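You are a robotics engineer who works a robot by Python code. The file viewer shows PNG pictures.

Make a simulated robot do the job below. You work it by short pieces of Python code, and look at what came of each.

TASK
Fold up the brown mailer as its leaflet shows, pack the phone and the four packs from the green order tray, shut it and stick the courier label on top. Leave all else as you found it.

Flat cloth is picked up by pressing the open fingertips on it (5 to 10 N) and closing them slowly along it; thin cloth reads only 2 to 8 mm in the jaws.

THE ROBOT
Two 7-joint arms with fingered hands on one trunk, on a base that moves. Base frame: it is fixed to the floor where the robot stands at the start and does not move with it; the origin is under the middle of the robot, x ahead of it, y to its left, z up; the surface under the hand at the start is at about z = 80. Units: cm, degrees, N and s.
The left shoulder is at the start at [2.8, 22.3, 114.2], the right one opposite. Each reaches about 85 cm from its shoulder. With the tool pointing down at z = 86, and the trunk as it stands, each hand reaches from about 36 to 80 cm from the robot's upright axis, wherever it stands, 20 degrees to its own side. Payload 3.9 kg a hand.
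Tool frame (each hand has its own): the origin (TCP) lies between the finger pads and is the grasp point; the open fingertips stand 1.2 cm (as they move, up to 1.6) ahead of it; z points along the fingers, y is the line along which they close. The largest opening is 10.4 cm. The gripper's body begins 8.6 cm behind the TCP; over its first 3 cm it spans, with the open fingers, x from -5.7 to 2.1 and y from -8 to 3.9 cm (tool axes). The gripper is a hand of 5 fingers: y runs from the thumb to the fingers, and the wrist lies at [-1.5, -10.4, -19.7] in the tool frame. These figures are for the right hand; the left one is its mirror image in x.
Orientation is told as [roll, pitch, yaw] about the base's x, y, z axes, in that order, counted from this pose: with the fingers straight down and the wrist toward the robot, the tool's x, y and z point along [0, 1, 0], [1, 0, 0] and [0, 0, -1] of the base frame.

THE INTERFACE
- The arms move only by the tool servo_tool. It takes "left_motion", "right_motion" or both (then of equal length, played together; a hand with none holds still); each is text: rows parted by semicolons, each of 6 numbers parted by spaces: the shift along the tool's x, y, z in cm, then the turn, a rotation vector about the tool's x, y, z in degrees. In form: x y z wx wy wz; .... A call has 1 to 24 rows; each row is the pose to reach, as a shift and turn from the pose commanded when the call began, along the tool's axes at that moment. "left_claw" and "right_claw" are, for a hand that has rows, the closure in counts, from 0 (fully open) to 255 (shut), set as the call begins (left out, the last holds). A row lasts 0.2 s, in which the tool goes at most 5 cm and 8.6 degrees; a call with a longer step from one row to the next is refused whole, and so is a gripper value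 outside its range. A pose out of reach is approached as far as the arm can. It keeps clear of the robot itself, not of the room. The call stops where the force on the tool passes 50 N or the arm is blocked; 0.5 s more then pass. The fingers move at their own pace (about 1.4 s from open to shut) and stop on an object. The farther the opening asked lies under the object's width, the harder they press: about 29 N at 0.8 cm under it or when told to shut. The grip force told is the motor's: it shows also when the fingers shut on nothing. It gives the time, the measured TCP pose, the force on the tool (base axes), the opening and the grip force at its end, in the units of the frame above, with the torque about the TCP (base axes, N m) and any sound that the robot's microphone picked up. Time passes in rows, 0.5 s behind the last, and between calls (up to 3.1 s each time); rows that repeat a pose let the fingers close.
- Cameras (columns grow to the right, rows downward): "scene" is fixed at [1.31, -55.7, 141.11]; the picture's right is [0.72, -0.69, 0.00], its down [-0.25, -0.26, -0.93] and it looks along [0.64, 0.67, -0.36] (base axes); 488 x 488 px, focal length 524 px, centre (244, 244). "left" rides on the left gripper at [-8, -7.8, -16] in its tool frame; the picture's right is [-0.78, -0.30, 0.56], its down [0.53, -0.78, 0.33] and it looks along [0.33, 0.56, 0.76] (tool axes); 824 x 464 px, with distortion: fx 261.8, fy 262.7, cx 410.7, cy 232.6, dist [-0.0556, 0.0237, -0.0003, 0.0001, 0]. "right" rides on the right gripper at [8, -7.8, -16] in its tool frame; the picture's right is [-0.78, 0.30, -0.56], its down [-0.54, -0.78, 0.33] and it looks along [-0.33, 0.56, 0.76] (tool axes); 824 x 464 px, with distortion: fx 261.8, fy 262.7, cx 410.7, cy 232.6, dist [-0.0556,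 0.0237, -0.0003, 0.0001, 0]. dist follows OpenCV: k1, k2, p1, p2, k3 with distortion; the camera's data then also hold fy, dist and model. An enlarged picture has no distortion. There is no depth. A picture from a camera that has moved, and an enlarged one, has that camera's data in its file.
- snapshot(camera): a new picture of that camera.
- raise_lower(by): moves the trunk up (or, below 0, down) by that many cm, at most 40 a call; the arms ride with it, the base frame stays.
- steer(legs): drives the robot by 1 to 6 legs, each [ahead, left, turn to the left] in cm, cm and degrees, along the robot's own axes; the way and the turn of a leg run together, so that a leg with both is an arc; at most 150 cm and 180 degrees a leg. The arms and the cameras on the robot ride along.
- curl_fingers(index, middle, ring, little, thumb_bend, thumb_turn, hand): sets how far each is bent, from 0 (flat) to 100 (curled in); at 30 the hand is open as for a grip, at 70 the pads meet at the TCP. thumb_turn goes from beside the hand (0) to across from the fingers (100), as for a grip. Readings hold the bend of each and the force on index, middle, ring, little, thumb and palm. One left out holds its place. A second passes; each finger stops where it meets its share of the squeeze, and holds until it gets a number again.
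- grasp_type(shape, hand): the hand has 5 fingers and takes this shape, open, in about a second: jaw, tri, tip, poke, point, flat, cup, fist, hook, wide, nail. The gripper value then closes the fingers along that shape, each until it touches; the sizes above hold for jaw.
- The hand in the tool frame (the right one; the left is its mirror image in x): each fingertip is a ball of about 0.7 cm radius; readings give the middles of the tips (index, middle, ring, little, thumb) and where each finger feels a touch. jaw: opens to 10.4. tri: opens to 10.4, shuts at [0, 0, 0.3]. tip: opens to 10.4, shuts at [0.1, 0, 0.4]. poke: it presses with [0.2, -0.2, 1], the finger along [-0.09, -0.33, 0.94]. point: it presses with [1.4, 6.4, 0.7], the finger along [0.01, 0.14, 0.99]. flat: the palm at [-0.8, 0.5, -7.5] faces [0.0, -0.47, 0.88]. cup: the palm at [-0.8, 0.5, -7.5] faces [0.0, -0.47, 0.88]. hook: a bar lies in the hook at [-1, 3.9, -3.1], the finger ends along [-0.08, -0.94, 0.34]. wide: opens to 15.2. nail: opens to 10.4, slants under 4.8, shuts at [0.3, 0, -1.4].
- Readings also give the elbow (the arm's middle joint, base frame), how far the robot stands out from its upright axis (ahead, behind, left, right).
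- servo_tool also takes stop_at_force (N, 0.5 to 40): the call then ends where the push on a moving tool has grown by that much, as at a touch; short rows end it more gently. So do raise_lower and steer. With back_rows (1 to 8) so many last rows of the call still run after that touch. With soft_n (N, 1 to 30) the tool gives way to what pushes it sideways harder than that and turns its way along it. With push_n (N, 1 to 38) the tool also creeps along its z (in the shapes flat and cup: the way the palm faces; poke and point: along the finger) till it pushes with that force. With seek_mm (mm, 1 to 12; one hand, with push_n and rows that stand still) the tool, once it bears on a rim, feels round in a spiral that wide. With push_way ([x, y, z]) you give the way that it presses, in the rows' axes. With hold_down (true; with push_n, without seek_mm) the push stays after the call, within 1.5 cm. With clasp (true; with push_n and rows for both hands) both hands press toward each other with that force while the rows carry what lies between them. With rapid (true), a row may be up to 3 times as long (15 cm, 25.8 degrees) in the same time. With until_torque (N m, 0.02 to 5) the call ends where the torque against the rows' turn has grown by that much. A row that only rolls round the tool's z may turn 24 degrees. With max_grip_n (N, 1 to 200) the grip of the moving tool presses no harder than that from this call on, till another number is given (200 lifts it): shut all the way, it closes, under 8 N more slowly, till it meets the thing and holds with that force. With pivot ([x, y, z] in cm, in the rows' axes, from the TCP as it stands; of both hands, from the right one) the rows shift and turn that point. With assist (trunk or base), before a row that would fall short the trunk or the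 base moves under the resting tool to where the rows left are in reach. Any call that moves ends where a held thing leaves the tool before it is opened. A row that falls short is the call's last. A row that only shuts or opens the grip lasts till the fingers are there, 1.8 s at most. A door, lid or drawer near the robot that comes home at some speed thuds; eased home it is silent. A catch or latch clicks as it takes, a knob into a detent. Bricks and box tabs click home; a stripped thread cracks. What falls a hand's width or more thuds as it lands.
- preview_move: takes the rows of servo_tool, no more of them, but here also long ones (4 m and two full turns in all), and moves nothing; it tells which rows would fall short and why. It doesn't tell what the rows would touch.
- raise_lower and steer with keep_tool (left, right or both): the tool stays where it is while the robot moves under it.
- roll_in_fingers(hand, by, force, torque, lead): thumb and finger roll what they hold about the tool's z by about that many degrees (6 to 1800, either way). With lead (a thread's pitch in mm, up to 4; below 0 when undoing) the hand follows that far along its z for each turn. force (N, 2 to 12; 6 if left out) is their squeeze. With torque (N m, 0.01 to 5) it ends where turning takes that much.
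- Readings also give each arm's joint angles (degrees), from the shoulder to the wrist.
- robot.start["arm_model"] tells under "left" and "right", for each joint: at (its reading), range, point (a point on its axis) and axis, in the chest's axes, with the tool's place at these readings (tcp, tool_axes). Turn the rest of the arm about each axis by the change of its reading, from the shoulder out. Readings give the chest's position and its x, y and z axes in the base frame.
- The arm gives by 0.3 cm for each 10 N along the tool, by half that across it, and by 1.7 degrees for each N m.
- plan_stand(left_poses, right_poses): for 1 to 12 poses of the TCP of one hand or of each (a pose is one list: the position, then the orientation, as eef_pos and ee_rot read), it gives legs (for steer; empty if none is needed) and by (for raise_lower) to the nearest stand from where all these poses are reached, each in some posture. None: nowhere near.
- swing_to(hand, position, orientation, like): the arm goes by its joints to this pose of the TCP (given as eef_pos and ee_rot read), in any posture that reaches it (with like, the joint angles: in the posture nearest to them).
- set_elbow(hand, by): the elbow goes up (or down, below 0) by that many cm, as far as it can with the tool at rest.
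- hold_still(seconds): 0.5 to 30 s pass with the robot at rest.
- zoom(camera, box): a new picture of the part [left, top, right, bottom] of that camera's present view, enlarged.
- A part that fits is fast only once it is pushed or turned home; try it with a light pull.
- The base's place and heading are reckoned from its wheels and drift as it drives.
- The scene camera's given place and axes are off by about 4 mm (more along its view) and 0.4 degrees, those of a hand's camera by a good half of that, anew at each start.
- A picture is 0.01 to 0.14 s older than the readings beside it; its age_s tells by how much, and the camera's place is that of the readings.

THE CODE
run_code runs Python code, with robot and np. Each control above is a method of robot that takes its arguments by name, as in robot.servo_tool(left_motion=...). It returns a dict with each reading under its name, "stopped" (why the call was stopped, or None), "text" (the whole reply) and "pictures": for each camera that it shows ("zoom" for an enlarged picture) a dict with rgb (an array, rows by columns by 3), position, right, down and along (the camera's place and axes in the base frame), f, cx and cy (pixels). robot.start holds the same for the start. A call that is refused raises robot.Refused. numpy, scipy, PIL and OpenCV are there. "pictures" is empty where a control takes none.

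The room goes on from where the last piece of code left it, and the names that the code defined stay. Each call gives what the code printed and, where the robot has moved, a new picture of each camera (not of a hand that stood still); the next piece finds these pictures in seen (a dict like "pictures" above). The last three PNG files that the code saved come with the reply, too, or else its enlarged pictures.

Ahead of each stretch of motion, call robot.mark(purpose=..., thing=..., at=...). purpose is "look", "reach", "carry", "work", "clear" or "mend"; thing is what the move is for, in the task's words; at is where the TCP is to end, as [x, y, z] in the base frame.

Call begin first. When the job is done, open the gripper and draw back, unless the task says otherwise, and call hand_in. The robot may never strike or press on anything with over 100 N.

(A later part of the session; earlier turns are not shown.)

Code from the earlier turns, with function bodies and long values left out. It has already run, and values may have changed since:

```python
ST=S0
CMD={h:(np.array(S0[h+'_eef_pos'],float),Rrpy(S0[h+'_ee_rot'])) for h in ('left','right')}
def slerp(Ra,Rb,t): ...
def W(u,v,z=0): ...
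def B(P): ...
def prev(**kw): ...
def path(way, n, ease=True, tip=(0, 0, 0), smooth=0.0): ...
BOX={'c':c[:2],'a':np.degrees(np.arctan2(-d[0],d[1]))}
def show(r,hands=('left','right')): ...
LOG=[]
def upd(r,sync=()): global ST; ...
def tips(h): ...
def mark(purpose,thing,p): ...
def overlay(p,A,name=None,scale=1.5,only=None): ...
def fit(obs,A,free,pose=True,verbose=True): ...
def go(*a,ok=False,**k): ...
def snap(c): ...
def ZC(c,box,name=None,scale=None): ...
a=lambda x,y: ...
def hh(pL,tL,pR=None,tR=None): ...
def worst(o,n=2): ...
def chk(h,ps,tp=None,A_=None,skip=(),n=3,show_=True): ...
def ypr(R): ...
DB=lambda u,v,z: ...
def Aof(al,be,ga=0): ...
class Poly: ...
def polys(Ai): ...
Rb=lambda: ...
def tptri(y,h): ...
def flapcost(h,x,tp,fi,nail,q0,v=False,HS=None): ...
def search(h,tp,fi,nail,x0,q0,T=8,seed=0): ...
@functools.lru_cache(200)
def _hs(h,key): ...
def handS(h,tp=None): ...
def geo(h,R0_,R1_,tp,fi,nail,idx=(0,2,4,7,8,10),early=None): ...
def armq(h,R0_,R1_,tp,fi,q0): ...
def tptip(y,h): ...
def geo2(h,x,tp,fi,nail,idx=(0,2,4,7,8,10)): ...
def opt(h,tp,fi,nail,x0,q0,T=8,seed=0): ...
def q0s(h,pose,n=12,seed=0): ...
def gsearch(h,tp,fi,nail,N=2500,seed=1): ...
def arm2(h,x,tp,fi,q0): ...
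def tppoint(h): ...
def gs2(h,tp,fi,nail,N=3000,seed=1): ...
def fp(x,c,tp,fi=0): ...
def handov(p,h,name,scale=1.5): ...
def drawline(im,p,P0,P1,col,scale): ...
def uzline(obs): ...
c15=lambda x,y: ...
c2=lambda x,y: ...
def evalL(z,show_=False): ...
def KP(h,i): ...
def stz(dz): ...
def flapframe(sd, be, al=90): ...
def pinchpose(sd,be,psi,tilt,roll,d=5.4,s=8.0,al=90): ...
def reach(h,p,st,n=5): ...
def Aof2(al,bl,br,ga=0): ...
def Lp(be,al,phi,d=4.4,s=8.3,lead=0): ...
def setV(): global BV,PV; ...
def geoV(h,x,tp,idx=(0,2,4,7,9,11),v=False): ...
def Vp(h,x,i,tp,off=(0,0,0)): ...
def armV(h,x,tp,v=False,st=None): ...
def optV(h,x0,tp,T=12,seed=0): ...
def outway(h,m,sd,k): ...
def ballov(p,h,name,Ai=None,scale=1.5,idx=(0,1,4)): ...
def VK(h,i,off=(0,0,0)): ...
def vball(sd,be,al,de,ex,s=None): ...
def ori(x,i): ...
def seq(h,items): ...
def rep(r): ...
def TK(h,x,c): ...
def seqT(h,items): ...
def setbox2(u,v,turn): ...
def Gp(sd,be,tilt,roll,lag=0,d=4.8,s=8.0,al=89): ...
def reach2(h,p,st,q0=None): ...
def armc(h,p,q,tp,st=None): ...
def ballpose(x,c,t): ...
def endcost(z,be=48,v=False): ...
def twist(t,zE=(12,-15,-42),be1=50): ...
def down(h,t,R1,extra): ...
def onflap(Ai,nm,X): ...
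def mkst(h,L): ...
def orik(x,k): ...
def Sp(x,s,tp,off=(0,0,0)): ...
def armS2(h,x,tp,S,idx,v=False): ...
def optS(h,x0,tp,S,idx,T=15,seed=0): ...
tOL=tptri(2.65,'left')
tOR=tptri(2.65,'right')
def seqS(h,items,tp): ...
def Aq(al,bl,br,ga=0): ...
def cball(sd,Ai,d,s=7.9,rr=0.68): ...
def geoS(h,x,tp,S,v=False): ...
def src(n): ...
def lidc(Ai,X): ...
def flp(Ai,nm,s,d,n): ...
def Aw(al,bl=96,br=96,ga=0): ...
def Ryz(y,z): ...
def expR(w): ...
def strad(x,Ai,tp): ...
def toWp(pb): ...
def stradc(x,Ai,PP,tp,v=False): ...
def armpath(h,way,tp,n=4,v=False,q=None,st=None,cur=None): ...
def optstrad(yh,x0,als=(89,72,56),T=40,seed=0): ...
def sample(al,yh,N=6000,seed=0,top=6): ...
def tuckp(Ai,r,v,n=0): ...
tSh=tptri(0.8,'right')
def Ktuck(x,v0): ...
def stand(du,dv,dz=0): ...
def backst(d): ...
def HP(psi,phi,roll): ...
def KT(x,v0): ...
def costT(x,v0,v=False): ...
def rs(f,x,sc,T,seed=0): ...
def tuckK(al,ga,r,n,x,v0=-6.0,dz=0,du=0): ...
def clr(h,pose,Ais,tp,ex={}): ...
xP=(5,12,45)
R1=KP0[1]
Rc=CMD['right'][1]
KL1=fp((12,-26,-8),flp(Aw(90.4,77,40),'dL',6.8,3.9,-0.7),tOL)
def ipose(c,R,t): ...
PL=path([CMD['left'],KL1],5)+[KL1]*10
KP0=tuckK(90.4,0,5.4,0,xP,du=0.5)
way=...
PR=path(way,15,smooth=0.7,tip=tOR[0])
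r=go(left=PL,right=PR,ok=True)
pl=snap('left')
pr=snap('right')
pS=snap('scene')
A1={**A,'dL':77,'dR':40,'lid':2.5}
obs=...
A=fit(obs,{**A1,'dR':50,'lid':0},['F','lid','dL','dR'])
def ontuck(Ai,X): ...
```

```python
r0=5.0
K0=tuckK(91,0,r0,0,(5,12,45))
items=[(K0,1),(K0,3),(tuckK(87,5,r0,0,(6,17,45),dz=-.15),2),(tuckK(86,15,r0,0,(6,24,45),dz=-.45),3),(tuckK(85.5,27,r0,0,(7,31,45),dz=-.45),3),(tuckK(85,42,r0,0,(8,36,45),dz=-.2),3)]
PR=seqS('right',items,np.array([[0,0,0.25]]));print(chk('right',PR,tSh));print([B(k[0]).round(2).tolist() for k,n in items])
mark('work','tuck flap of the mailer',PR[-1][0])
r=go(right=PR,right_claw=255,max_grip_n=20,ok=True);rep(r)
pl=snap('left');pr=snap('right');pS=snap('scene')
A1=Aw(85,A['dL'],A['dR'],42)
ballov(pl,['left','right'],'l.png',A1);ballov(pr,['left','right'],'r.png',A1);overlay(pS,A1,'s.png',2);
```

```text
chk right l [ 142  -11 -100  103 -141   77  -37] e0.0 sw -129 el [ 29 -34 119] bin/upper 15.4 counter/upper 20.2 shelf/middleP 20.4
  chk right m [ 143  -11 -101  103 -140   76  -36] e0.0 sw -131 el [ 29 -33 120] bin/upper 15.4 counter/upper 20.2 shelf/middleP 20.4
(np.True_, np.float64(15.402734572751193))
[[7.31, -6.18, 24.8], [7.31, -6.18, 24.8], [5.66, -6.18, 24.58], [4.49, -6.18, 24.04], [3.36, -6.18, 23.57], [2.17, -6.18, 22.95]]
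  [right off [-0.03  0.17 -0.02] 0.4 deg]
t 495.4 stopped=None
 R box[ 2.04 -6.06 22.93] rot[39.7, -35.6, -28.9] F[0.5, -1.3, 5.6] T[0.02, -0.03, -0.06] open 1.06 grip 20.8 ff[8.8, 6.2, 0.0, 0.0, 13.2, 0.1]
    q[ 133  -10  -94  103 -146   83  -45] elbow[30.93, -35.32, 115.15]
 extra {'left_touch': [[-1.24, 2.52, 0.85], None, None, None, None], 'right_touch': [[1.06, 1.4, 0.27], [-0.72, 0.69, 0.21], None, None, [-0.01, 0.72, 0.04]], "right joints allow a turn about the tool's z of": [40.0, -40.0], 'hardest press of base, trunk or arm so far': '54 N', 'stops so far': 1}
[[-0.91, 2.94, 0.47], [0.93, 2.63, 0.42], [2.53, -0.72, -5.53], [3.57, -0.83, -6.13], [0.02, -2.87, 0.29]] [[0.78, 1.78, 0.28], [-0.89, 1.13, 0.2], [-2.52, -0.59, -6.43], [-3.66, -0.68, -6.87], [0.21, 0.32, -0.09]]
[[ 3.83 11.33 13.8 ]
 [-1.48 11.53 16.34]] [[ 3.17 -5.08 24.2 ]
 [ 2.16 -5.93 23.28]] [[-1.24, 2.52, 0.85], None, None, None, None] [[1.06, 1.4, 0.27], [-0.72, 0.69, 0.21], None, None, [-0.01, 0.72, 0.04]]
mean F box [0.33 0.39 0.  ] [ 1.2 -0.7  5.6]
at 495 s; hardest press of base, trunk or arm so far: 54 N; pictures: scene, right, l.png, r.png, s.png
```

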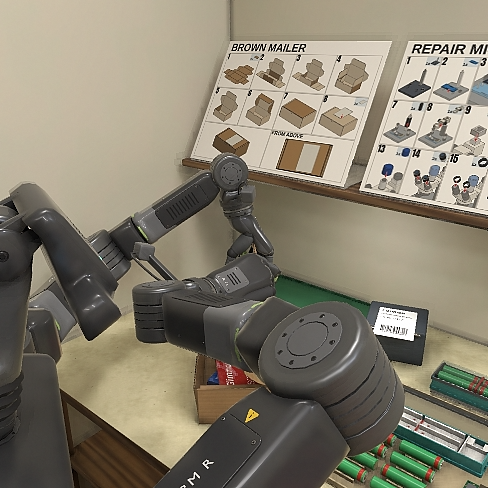

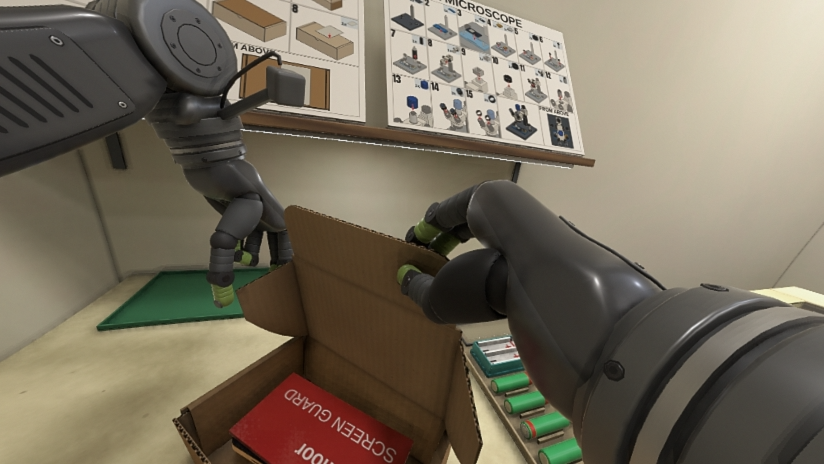

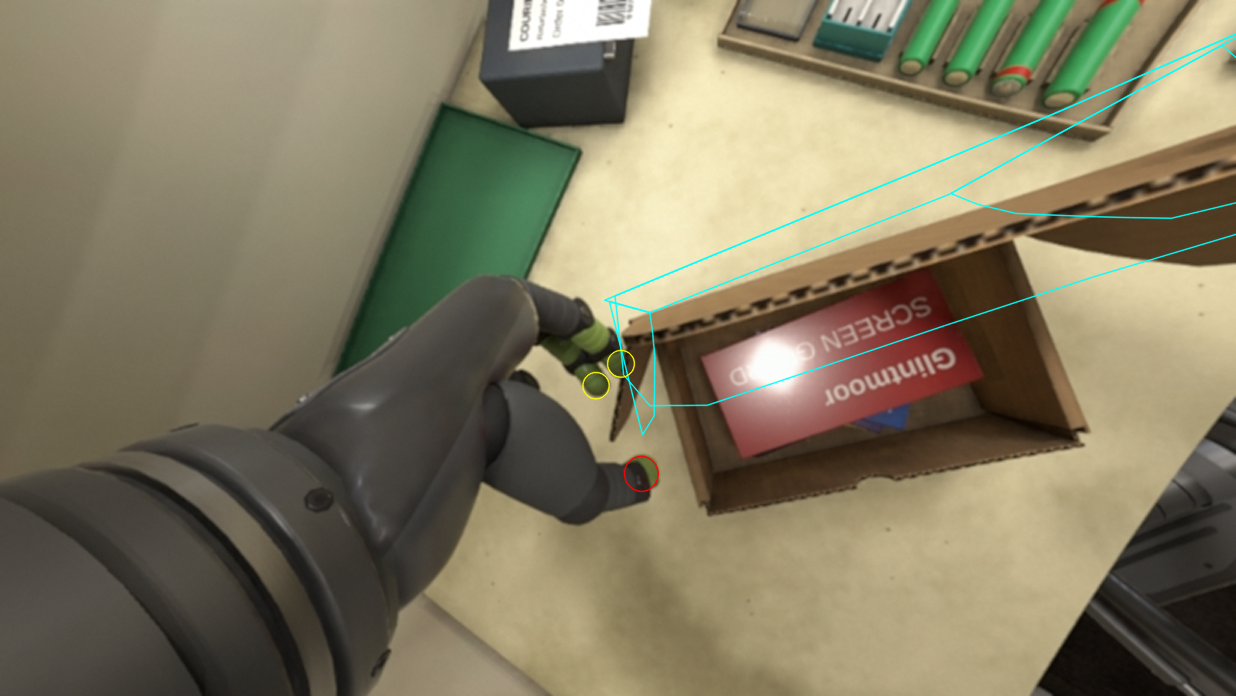

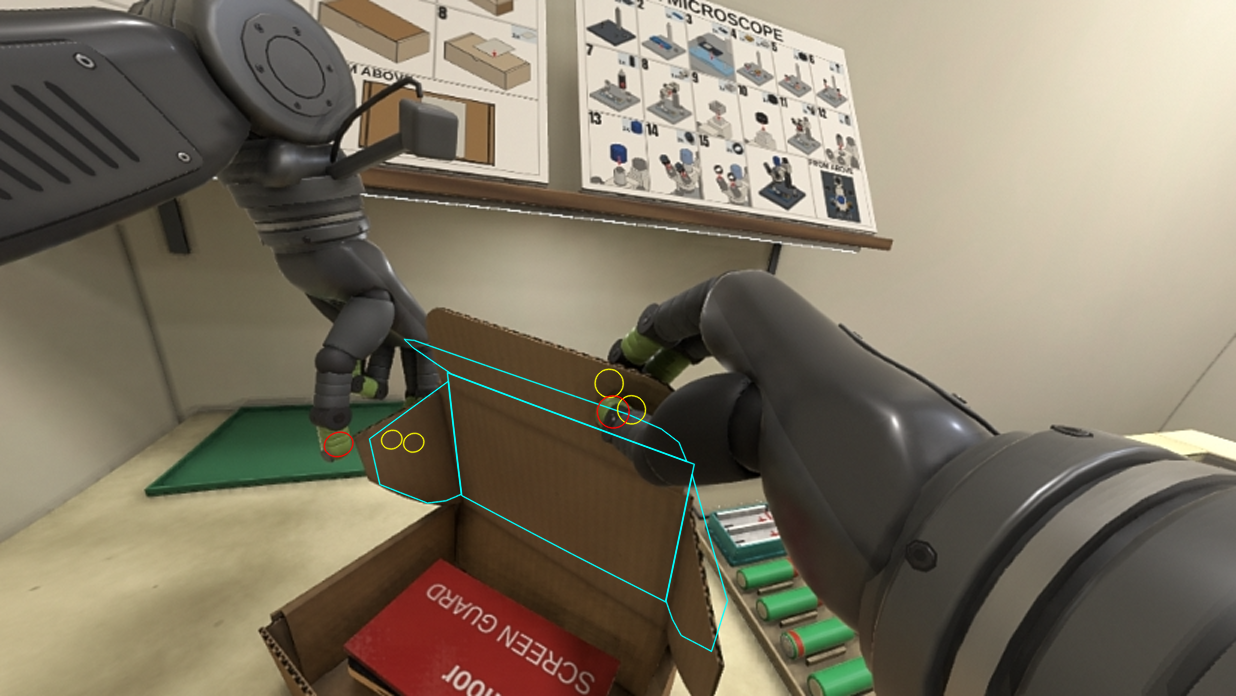

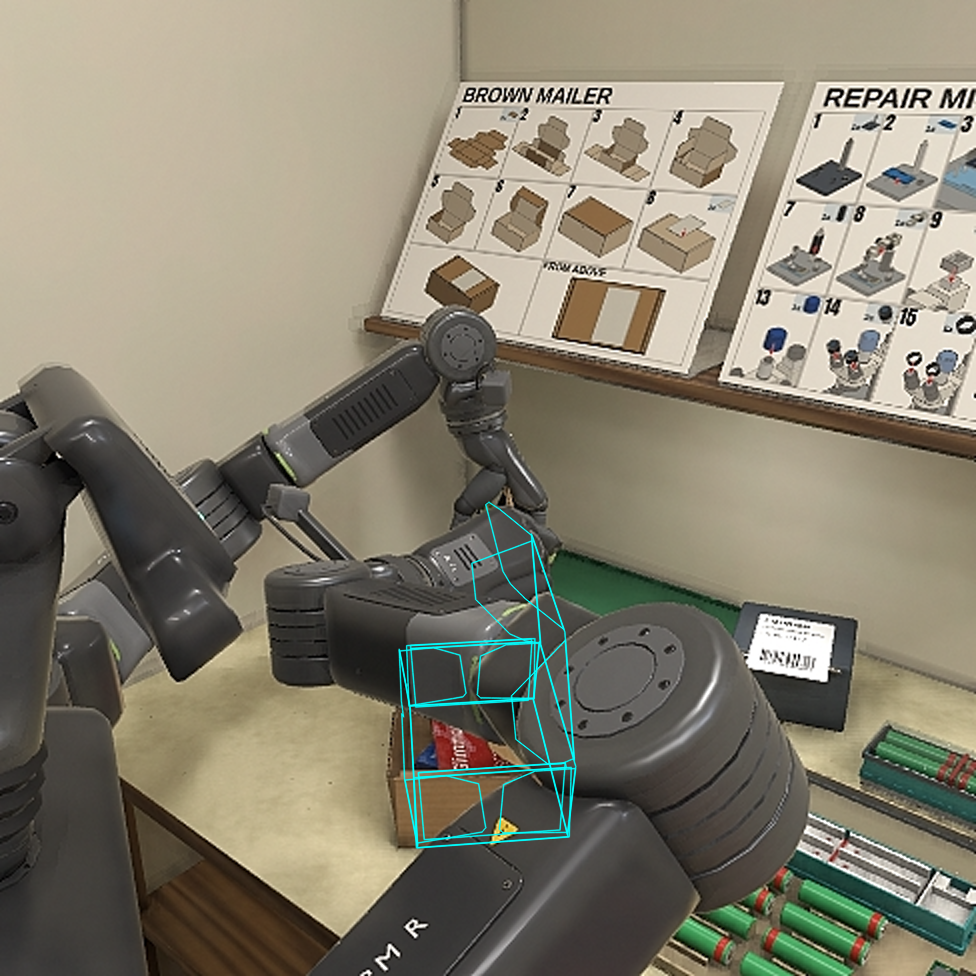

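```python
obs=[(pl,'F',(-13.45,10.5),a(709,514)),(pl,'F',(-13.45,-10.5),a(1083,444)),(pl,'lid',(25.9,9.72),a(629,322)),(pl,'dL',(23,15.85),a(612,439)),
(pr,'F',(-13.45,10.5),a(261,630)),(pr,'dL',(23,15.85),a(354,436)),(pr,'dL',(18.95,15.85),a(370,480)),(pr,'dR',(23,-15.85),a(722,663)),(pr,'tuck',(32.3,7.1),a(443,309)),(pl,'F',(-13.45,1.07),a(856,487)),(pl,'F',(-13.45,-1.07),a(893,479))]
A=fit(obs,{**A,'lid':15,'tuck':3},['F','lid','dL','dR','tuck','B'])
overlay(pl,A,'l.png');overlay(pr,A,'r.png')
print(ontuck(A,B(tips('right'))),onflap(A,'dL',B(tips('left'))[:1]),180-A['B']-A['lid'])
z=ZC('right',[240,180,520,460],'z.png')
```

```text
box at [ 6.68 -9.5 ] turn -47.6 {'F': np.float64(76.8), 'lid': np.float64(7.4), 'dL': np.float64(58.8), 'dR': np.float64(53.7), 'tuck': np.float64(3.6), 'B': np.float64(92.4)} res [0.18 0.2  0.15 0.2  0.15 0.09 0.17 0.08 0.01 0.13 0.13]
[[  4.72  -4.46  -0.62]
 [  3.47  -5.74  -0.7 ]
 [  6.26 -11.96   1.08]
 [  5.8  -13.05   0.76]
 [  4.05  -5.38   0.52]] [[ 6.93  2.77 -0.94]] 80.18109957280467
at 495 s; hardest press of base, trunk or arm so far: 54 N; pictures: l.png, r.png, z.png
```

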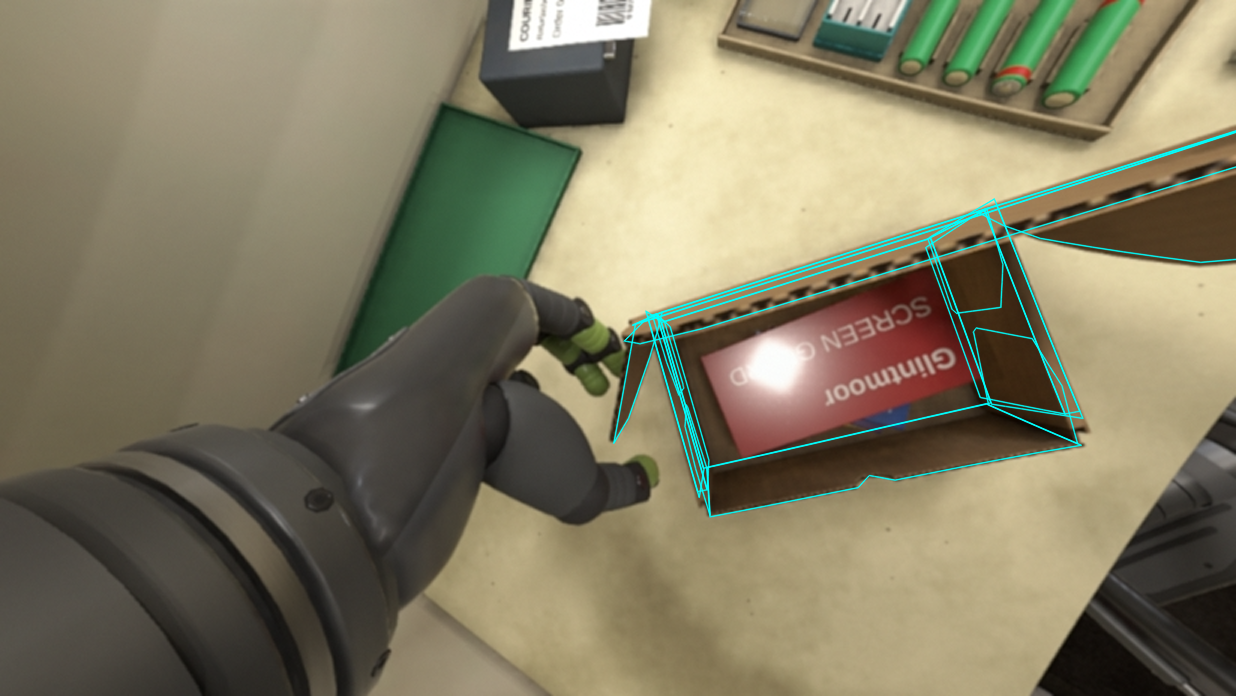

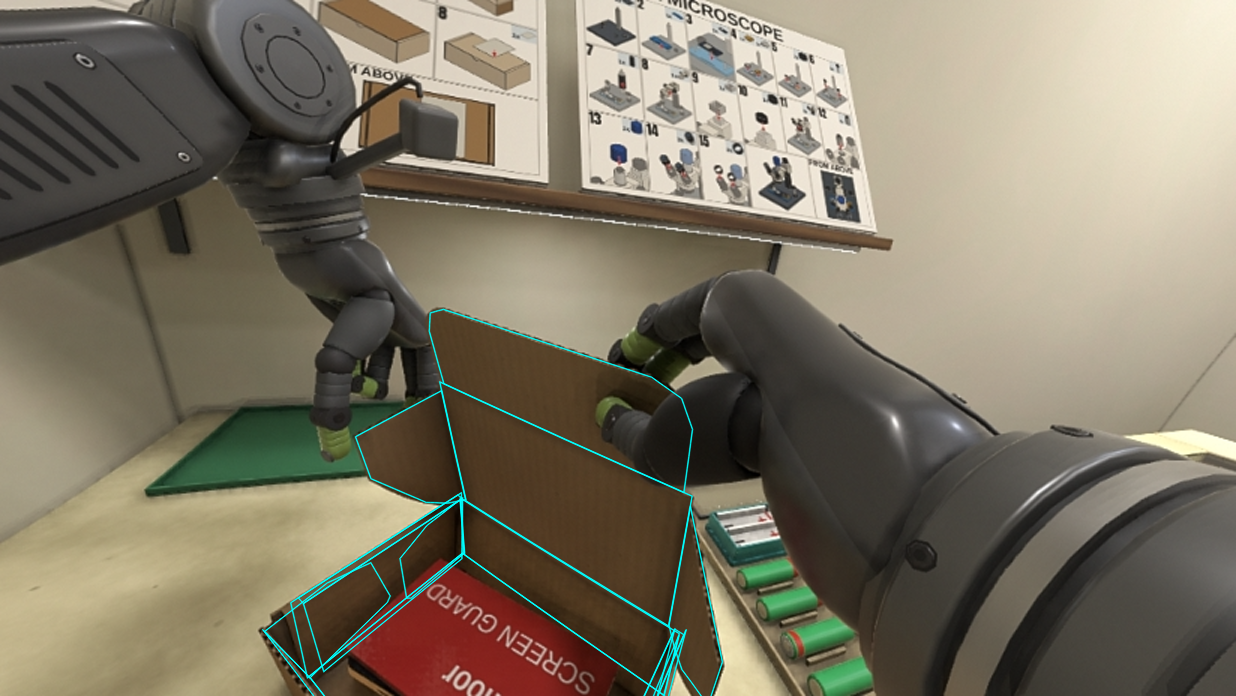

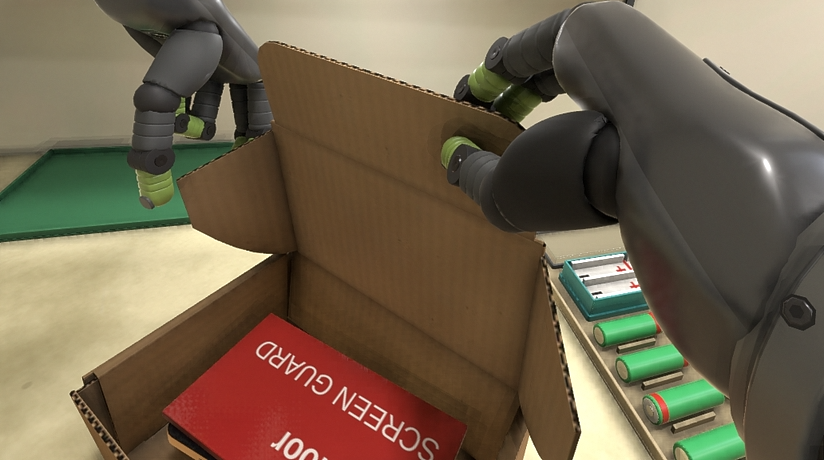

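```python
obs2=obs+[(pl,'SL',(-6.55,17.95),a(698,505)),(pl,'SR',(-6.55,-17.95),a(1088,431)),(pr,'SL',(-6.55,17.95),a(271,613))]
b_=dict(BOX)
A2=fit(obs2,A,['F','lid','dL','dR','tuck','B']);BOX.update(b_)
A3=fit(obs2,A,['F','lid','dL','dR','tuck','B','tilt','z','roll'])
overlay(pl,A3,'l.png');overlay(pr,A3,'r.png')
z=ZC('scene',[170,340,300,440]);overlay(z,A3,'z.png',2)
print(ontuck(A3,B(tips('right'))))
```

```text
box at [ 6.19 -8.88] turn -47.5 {'F': np.float64(83.6), 'lid': np.float64(15.2), 'dL': np.float64(58.7), 'dR': np.float64(53.2), 'tuck': np.float64(2.4), 'B': np.float64(85.1)} res [0.24 0.1  0.16 0.18 0.26 0.1  0.16 0.14 0.01 0.13 0.15 0.4  0.09 0.24]
box at [ 6.13 -8.87] turn -47.6 {'F': np.float64(83.6), 'lid': np.float64(13.4), 'dL': np.float64(58.0), 'dR': np.float64(52.8), 'tuck': np.float64(2.8), 'B': np.float64(86.3), 'tilt': np.float64(0.3), 'z': np.float64(-0.1), 'roll': np.float64(-0.3)} res [0.18 0.13 0.13 0.15 0.18 0.12 0.07 0.17 0.1  0.09 0.11 0.35 0.13 0.3 ]
[[  4.86  -4.47  -0.5 ]
 [  3.6   -5.76  -0.6 ]
 [  6.32 -11.97   1.24]
 [  5.87 -13.06   0.91]
 [  4.16  -5.39   0.62]]
at 495 s; hardest press of base, trunk or arm so far: 54 N; pictures: l.png, r.png, z.png
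```

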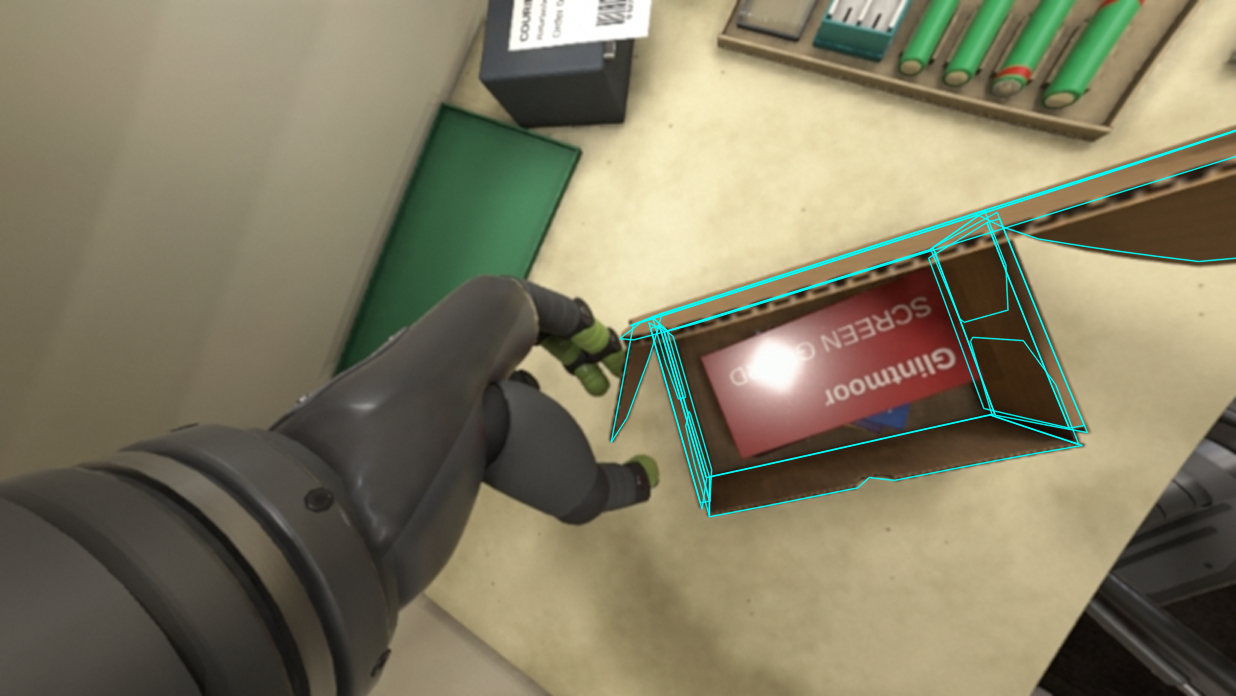

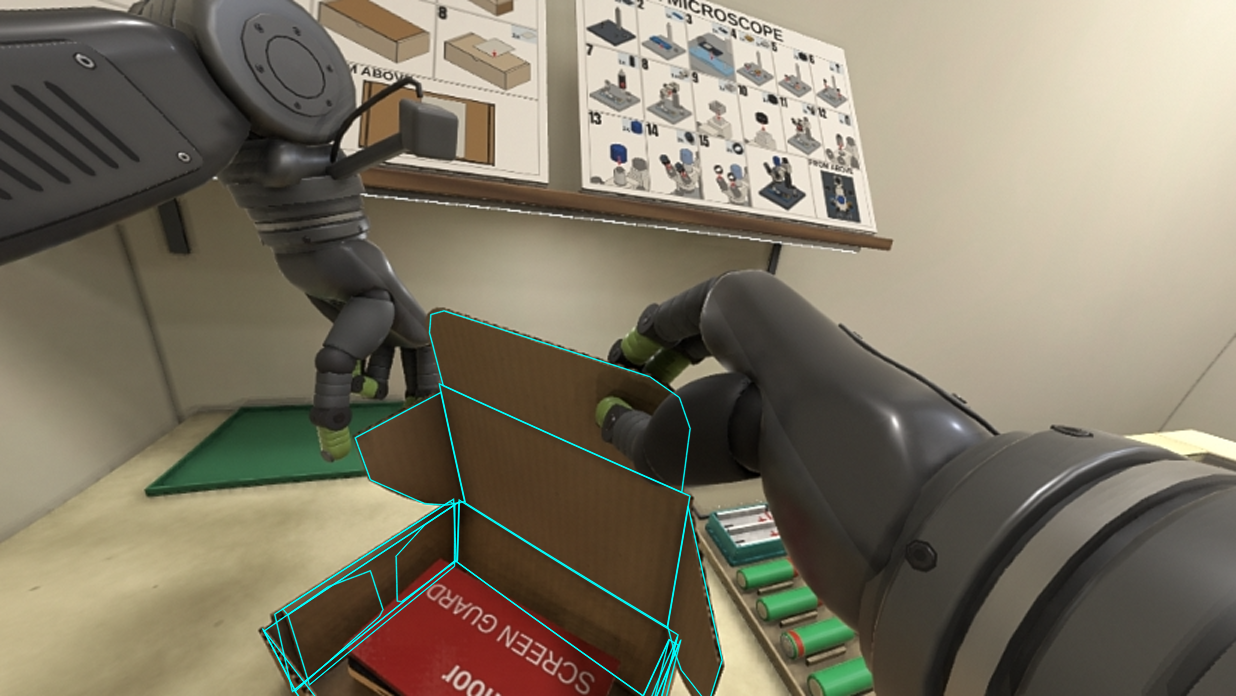

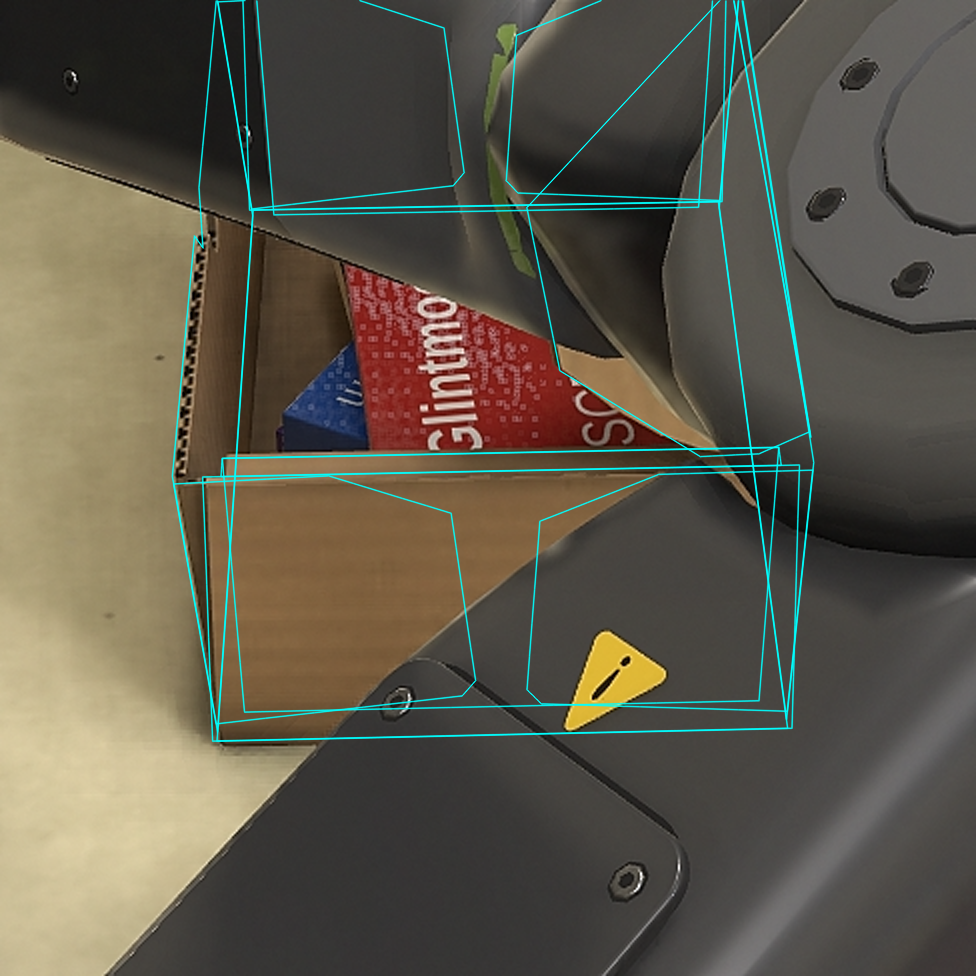

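```python
A=dict(A3);A.update(tilt=0,z=0,roll=0)
dat={i:{} for i in range(5)}
for r_ in LOG:
    for h in('left','right'):
        if h+'_bend' in r_ and h+'_fingertips' in r_:
            bd=r_[h+'_bend'];tp_=np.array(r_[h+'_fingertips'],float)*([-1,1,1] if h=='left' else 1);ff=r_[h+'_finger forces']
            for i in range(5):
                if ff[i]<0.5: dat[i][(r_[h+'_shape'],int(bd[i]),int(bd[5]) if i==4 else 0)]=tp_[i].round(1).tolist()
for i in (0,1,4): print(i,'; '.join('%s %d%s %s'%(k[0],k[1],'/%d'%k[2] if i==4 else '',v) for k,v in sorted(dat[i].items(),key=lambda kv:kv[0][1]) if k[1]>=50))
print(ST['right_bend']);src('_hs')
```

```text
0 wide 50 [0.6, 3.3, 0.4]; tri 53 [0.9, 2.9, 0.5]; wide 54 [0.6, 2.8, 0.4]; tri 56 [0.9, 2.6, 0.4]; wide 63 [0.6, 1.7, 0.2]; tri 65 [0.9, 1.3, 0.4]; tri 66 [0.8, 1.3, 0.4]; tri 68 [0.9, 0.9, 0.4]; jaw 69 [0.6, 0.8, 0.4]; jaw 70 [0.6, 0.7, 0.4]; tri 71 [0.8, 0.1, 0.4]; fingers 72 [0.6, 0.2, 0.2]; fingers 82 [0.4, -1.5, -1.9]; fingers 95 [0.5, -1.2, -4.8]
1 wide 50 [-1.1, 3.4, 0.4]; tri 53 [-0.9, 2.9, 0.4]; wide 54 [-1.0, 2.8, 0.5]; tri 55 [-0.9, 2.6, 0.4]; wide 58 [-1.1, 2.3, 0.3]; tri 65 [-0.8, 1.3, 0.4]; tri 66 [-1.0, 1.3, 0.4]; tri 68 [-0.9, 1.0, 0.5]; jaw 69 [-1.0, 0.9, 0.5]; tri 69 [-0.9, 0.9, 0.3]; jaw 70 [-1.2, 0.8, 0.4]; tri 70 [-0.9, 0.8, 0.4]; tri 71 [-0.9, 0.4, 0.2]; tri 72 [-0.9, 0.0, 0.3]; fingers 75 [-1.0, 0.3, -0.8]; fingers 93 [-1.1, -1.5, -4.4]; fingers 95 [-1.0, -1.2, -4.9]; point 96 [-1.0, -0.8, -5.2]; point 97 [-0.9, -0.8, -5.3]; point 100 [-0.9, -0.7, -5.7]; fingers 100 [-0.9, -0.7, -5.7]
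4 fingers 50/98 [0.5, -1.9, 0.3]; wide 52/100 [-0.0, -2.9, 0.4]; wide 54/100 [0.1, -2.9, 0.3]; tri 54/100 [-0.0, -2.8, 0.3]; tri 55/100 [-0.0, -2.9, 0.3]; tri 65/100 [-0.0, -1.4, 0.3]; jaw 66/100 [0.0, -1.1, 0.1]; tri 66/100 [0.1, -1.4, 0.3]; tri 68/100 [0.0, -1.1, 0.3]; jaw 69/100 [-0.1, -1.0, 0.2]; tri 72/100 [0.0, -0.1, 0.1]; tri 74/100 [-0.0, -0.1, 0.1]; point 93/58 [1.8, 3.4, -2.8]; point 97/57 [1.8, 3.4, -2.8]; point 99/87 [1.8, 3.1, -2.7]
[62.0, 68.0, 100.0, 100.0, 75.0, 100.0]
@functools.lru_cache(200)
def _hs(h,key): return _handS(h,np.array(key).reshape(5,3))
at 495 s; hardest press of base, trunk or arm so far: 54 N; pictures: none, as the robot has not moved
```

```python
t150=tptri(2.9,'right');t150[2]=[-2.52,-0.7,-5.6]
def forkK(x,v0=-6.0,r=0.3,al=90):
    R=HP(*x);return (W(*tuckp(Aw(al,62,54,0),r,v0,0.8))-R@t150[4],R)
for x in ((5,42,35),(10,42,40),(5,48,35),(10,48,30),(10,52,30),(0,45,30)):
    K=forkK(x);ps=path([CMD['right'],K],6);print(x,prev(right=ps).split('\n')[0][:120],worst(clr('right',K,[Aw(90,62,54,0),Aw(94,62,54,0)],t150),4));armpath('right',[K],t150,v=True)
    print('      ',ontuck(Aw(90,62,54,0),B(K[0]+np.array([[0.5,-0.5,-0.4],[0.4,-1.5,-1.9],[0.45,-1.75,-3.1],[0.5,-1.2,-4.8]])@K[1].T)).tolist())
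print(ypr(CMD['right'][1]),(Rb().T@CMD['right'][1]).round(2))
```

```text
(5, 42, 35) every row is in reach tuck/ringM -0.2 tuck/thumb -0.2 lid/thumb -0.2 dR/thumb 2.7
      q [ 135  -15 -100   94 -144   89  -50] e0.0 m8 chest 3.4 bin/upper 17.1 el [  5. -45.  36.]
       [[2.54, -5.75, -0.46], [2.8, -6.78, 1.0], [3.42, -7.44, 1.82], [4.9, -8.32, 2.3]]
(10, 42, 40) every row is in reach tuck/thumb -0.2 tuck/ringM -0.2 lid/thumb -0.2 dR/thumbM 2.5
      q [ 134  -10 -100   97 -147   82  -50] e0.0 m12 chest 4.4 bin/upper 16.3 el [  7. -47.  35.]
       [[2.53, -5.61, -0.45], [2.8, -6.81, 0.87], [3.42, -7.57, 1.6], [4.9, -8.52, 1.95]]
(5, 48, 35) every row is in reach tuck/thumb -0.2 lid/thumb -0.2 tuck/ringM -0.2 dR/thumb 2.7
      q [ 136  -16 -102   95 -147   92  -49] e0.0 m6 chest 3.2 bin/upper 17.4 el [  4. -44.  36.]
       [[2.66, -5.75, -0.22], [2.76, -6.78, 1.26], [3.3, -7.44, 2.14], [4.72, -8.32, 2.78]]
(10, 48, 30) every row is in reach tuck/ringM -0.5 lid/thumb -0.2 dR/thumb 2.7 dL/index 9.0
      q [ 138  -17 -102   92 -142   89  -56] e0.0 m5 chest 3.0 bin/upper 17.8 el [  4. -44.  37.]
       [[2.62, -5.47, -0.2], [2.83, -6.47, 1.29], [3.44, -7.06, 2.18], [4.94, -7.76, 2.84]]
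(10, 52, 30) every row is in reach tuck/indexM -0.5 tuck/ringM -0.4 lid/thumb -0.2 dR/thumb 2.7
      q [ 138  -19 -104   93 -145   91  -56] e0.0 m4 chest 2.9 bin/upper 18.0 el [  3. -43.  37.]
       [[2.69, -5.47, -0.03], [2.79, -6.47, 1.47], [3.33, -7.06, 2.4], [4.79, -7.76, 3.16]]
(0, 45, 30) every row is in reach tuck/thumb -0.2 lid/thumb -0.2 tuck/indexM -0.0 dR/thumb 2.8
      q [ 136  -20 -101   90 -142   97  -49] e0.0 m3 chest 2.6 bin/upper 18.0 el [  3. -43.  35.]
       [[2.61, -5.89, -0.36], [2.78, -6.73, 1.23], [3.36, -7.29, 2.16], [4.81, -8.09, 2.83]]
[39.  42.7 30.9] [[-0.54  0.79  0.29]
 [ 0.67  0.19  0.72]
 [ 0.51  0.58 -0.63]]
at 495 s; hardest press of base, trunk or arm so far: 54 N; pictures: scene
```

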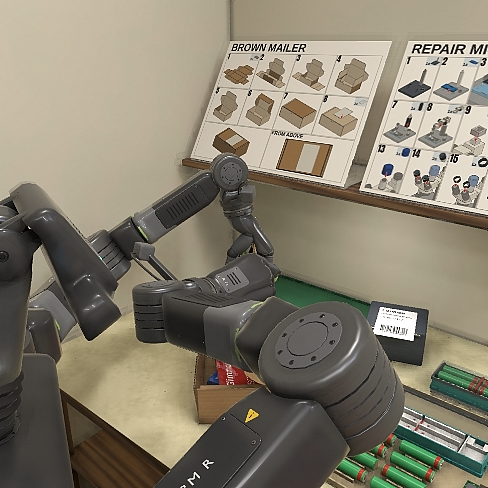

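```python
KF=forkK((10,45,38),v0=-6.7)
mid=(CMD['right'][0]*.45+KF[0]*.55+DB(0.3,-0.4,0.5),slerp(CMD['right'][1],KF[1],.55))
PR=path([CMD['right'],mid,KF],7,smooth=.4);print(chk('right',PR,t150))
for p in PR: print(B(p[0]+p[1]@t150[4]).round(1),worst(clr('right',p,[Aw(90,62,54,0),Aw(94,62,54,0)],t150),3))
mark('mend','tuck flap of the mailer',KF[0])
r=go(right=PR,right_claw=150,max_grip_n=200,ok=True);rep(r)
pl=snap('left');pr=snap('right')
A1=Aw(92,62,54,0)
ballov(pl,['left','right'],'l.png',A1);ballov(pr,['left','right'],'r.png',A1)
```

```text
chk right l [ 133  -11 -100   99 -148   86  -52] e0.0 sw -122 el [ 31 -34 115] bin/upper 16.1 btray2/thumb 19.5 counter/upper 20.5
  chk right m [ 135  -11 -101   99 -147   85  -51] e0.0 sw -124 el [ 31 -34 116] bin/upper 16.1 btray2/thumb 19.5 counter/upper 20.5
(np.True_, np.float64(16.102948414123464))
[ 1.8 -6.2 21. ] tuck/middle -0.9 tuck/middleM -0.2 lid/middle 3.4
[ 2.5 -6.4 21. ] tuck/middleM -0.9 tuck/index -0.6 lid/middle 3.5
[ 3.5 -6.6 20.9] tuck/middle -0.8 tuck/index -0.6 lid/thumb 2.8
[ 4.4 -6.7 20.7] tuck/index -1.0 tuck/indexM 0.2 lid/thumb 1.8
[ 5.2 -6.7 20.5] tuck/indexM -0.5 tuck/ringM 0.5 lid/thumb 1.0
[ 5.8 -6.7 20.1] tuck/indexM -0.1 tuck/thumb 0.2 lid/thumb 0.3
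[ 6.2 -6.7 19.9] tuck/thumb -0.2 lid/thumb -0.2 tuck/indexM 0.1
  [right off [-0.13  0.15  0.03] 0.4 deg]
t 497.3 stopped=None
 R box[ 7.97 -6.32 22.17] rot[28.7, -44.0, -28.7] F[0.8, 0.6, 0.7] T[0.01, 0.0, 0.0] open 4.25 grip 0.0 ff[0.1, 0.0, 0.1, 0.1, 0.0, 0.0]
    q[ 130  -10  -96   99 -151   89  -56] elbow[32.25, -35.27, 113.32]
 extra {'left_touch': [[-1.36, 2.48, 0.68], None, None, None, None], "right joints allow a turn about the tool's z of": [30.0, -150.0], 'hardest press of base, trunk or arm so far': '54 N', 'stops so far': 1}
[[-0.83, 2.75, 0.41], [0.93, 2.63, 0.42], [2.53, -0.72, -5.53], [3.57, -0.83, -6.13], [0.02, -2.87, 0.29]] [[0.84, 2.89, 0.32], [-0.91, 2.71, 0.39], [-2.54, -0.68, -5.46], [-3.62, -0.78, -6.16], [0.03, -2.91, 0.3]]
[[ 3.84 12.04 13.94]
 [-1.3  11.82 16.36]] [[ 9.69 -4.98 24.27]
 [ 6.06 -6.6  19.97]] [[-1.36, 2.48, 0.68], None, None, None, None] None
mean F box [ 0.44  0.4  -0.6 ] [0.19 0.98 0.7 ]
at 497 s; hardest press of base, trunk or arm so far: 54 N; pictures: scene, right, l.png, r.png
```

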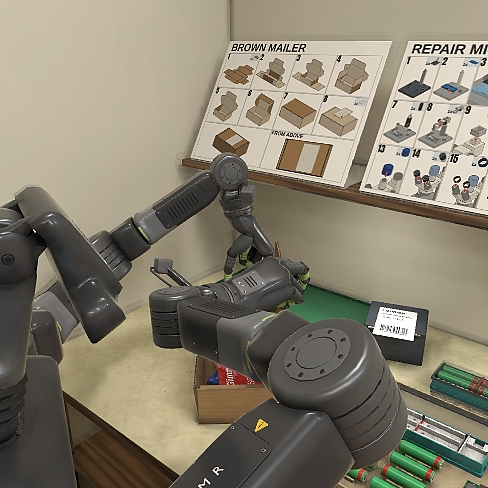

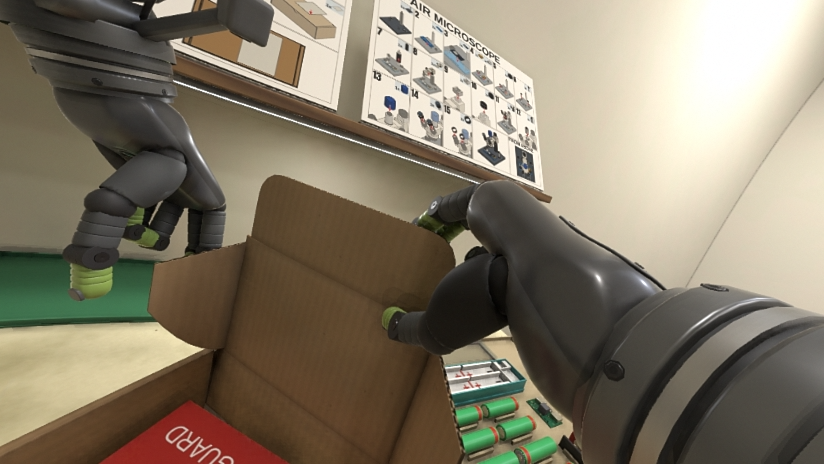

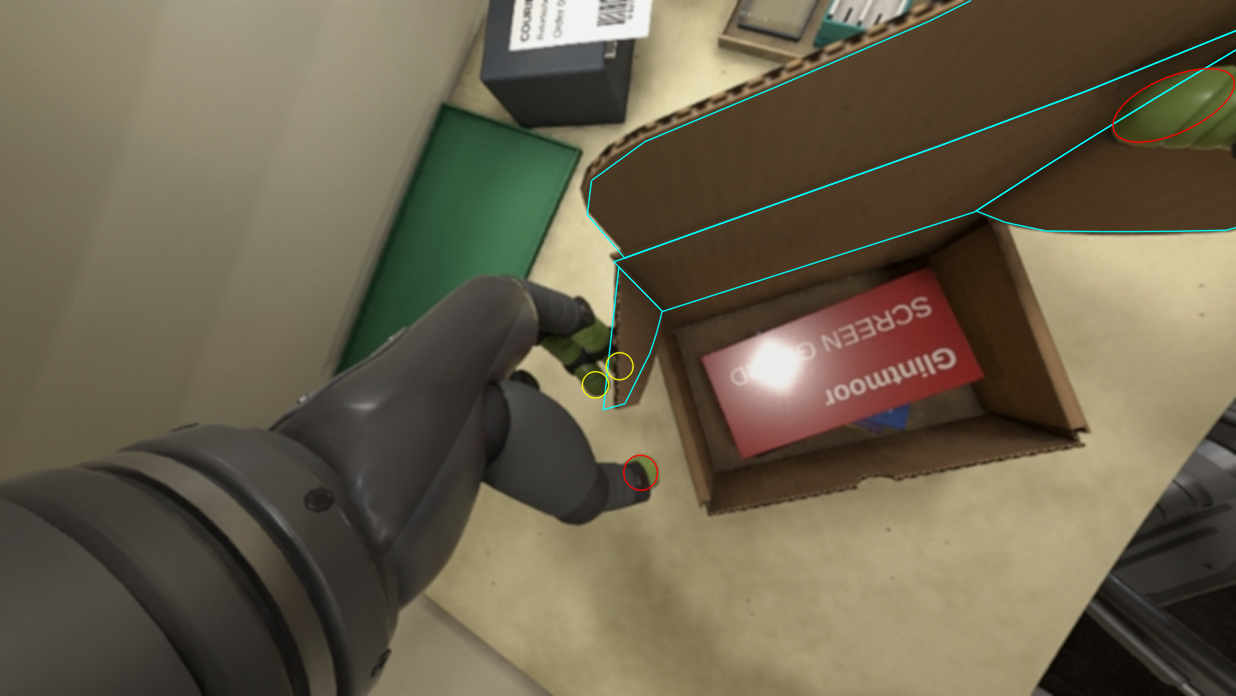

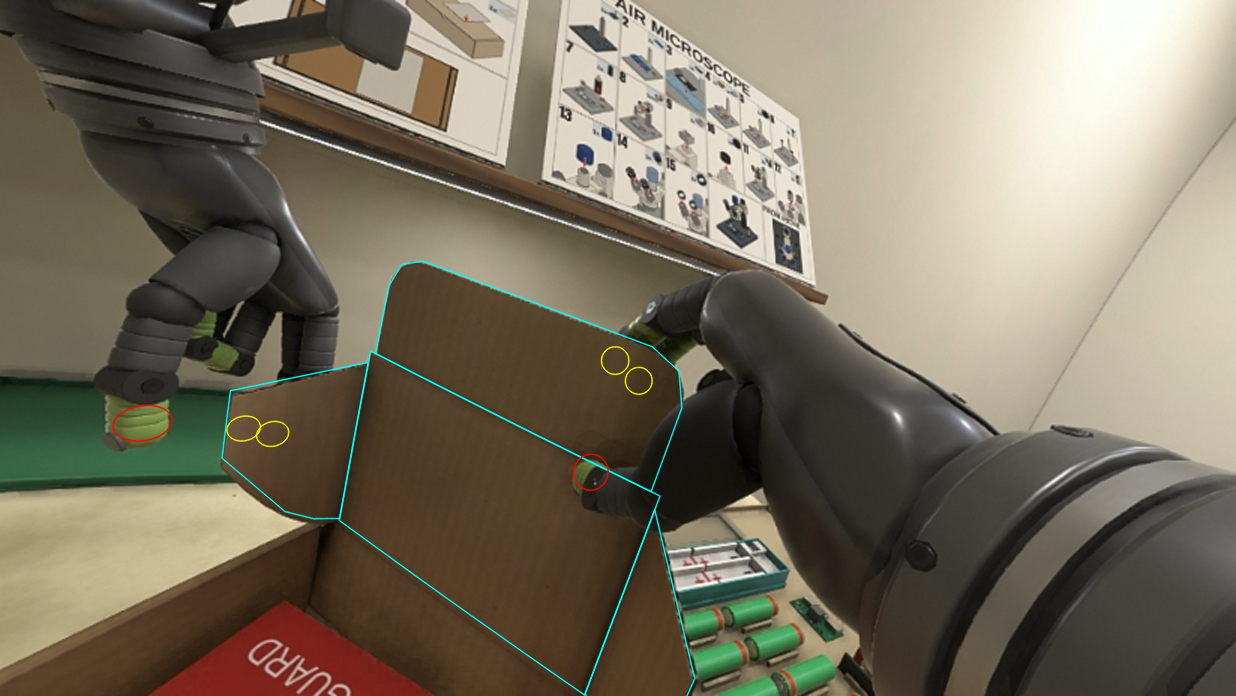

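```python
mark('work','tuck flap of the mailer',CMD['right'][0])
r=robot.curl_fingers(index=87,hand='right');upd(r);show(r,['right']);rep(r);print(r['right_bend'])
pl=snap('left');pr=snap('right')
A1=Aw(92,66,54,40)
ballov(pl,['left','right'],'l.png',A1);ballov(pr,['left','right'],'r.png',A1)
```

```text
t 498.8 stopped=None
 R box[ 7.89 -6.23 22.18] rot[28.6, -43.7, -28.7] F[0.3, 0.3, 2.2] T[0.09, 0.16, -0.04] open 1.26 grip 5.1 ff[4.9, 0.0, 0.0, 0.0, 4.8, 0.0]
    q[ 130  -10  -96   99 -151   89  -56] elbow[32.06, -35.28, 113.32]
 extra {'left_mean force': [0.33, 0.28, 0.08], 'left_touch': [[-1.35, 2.52, 0.68], None, None, None, None], 'right_mean force': [0.59, 0.12, 0.87], 'right_touch': [[0.71, -1.14, -1.05], None, None, None, [-0.16, -2.82, 0.49]], 'hardest press of base, trunk or arm so far': '54 N', 'stops so far': 1}
[[-0.83, 2.75, 0.41], [0.93, 2.63, 0.42], [2.53, -0.72, -5.53], [3.57, -0.83, -6.13], [0.02, -2.87, 0.29]] [[0.45, -0.7, -0.76], [-0.91, 2.71, 0.39], [-2.54, -0.68, -5.46], [-3.62, -0.78, -6.16], [0.1, -3.22, 0.27]]
[[ 3.78 12.05 13.9 ]
 [-1.36 11.83 16.32]] [[ 6.8  -6.47 22.33]
 [ 5.71 -6.54 19.82]] [[-1.35, 2.52, 0.68], None, None, None, None] [[0.71, -1.14, -1.05], None, None, None, [-0.16, -2.82, 0.49]]
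mean F box [0.06 0.43 0.08] [0.36 0.49 0.87]
[77.0, 54.0, 95.0, 96.0, 55.0, 100.0]
at 499 s; hardest press of base, trunk or arm so far: 54 N; pictures: scene, right, l.png, r.png
```

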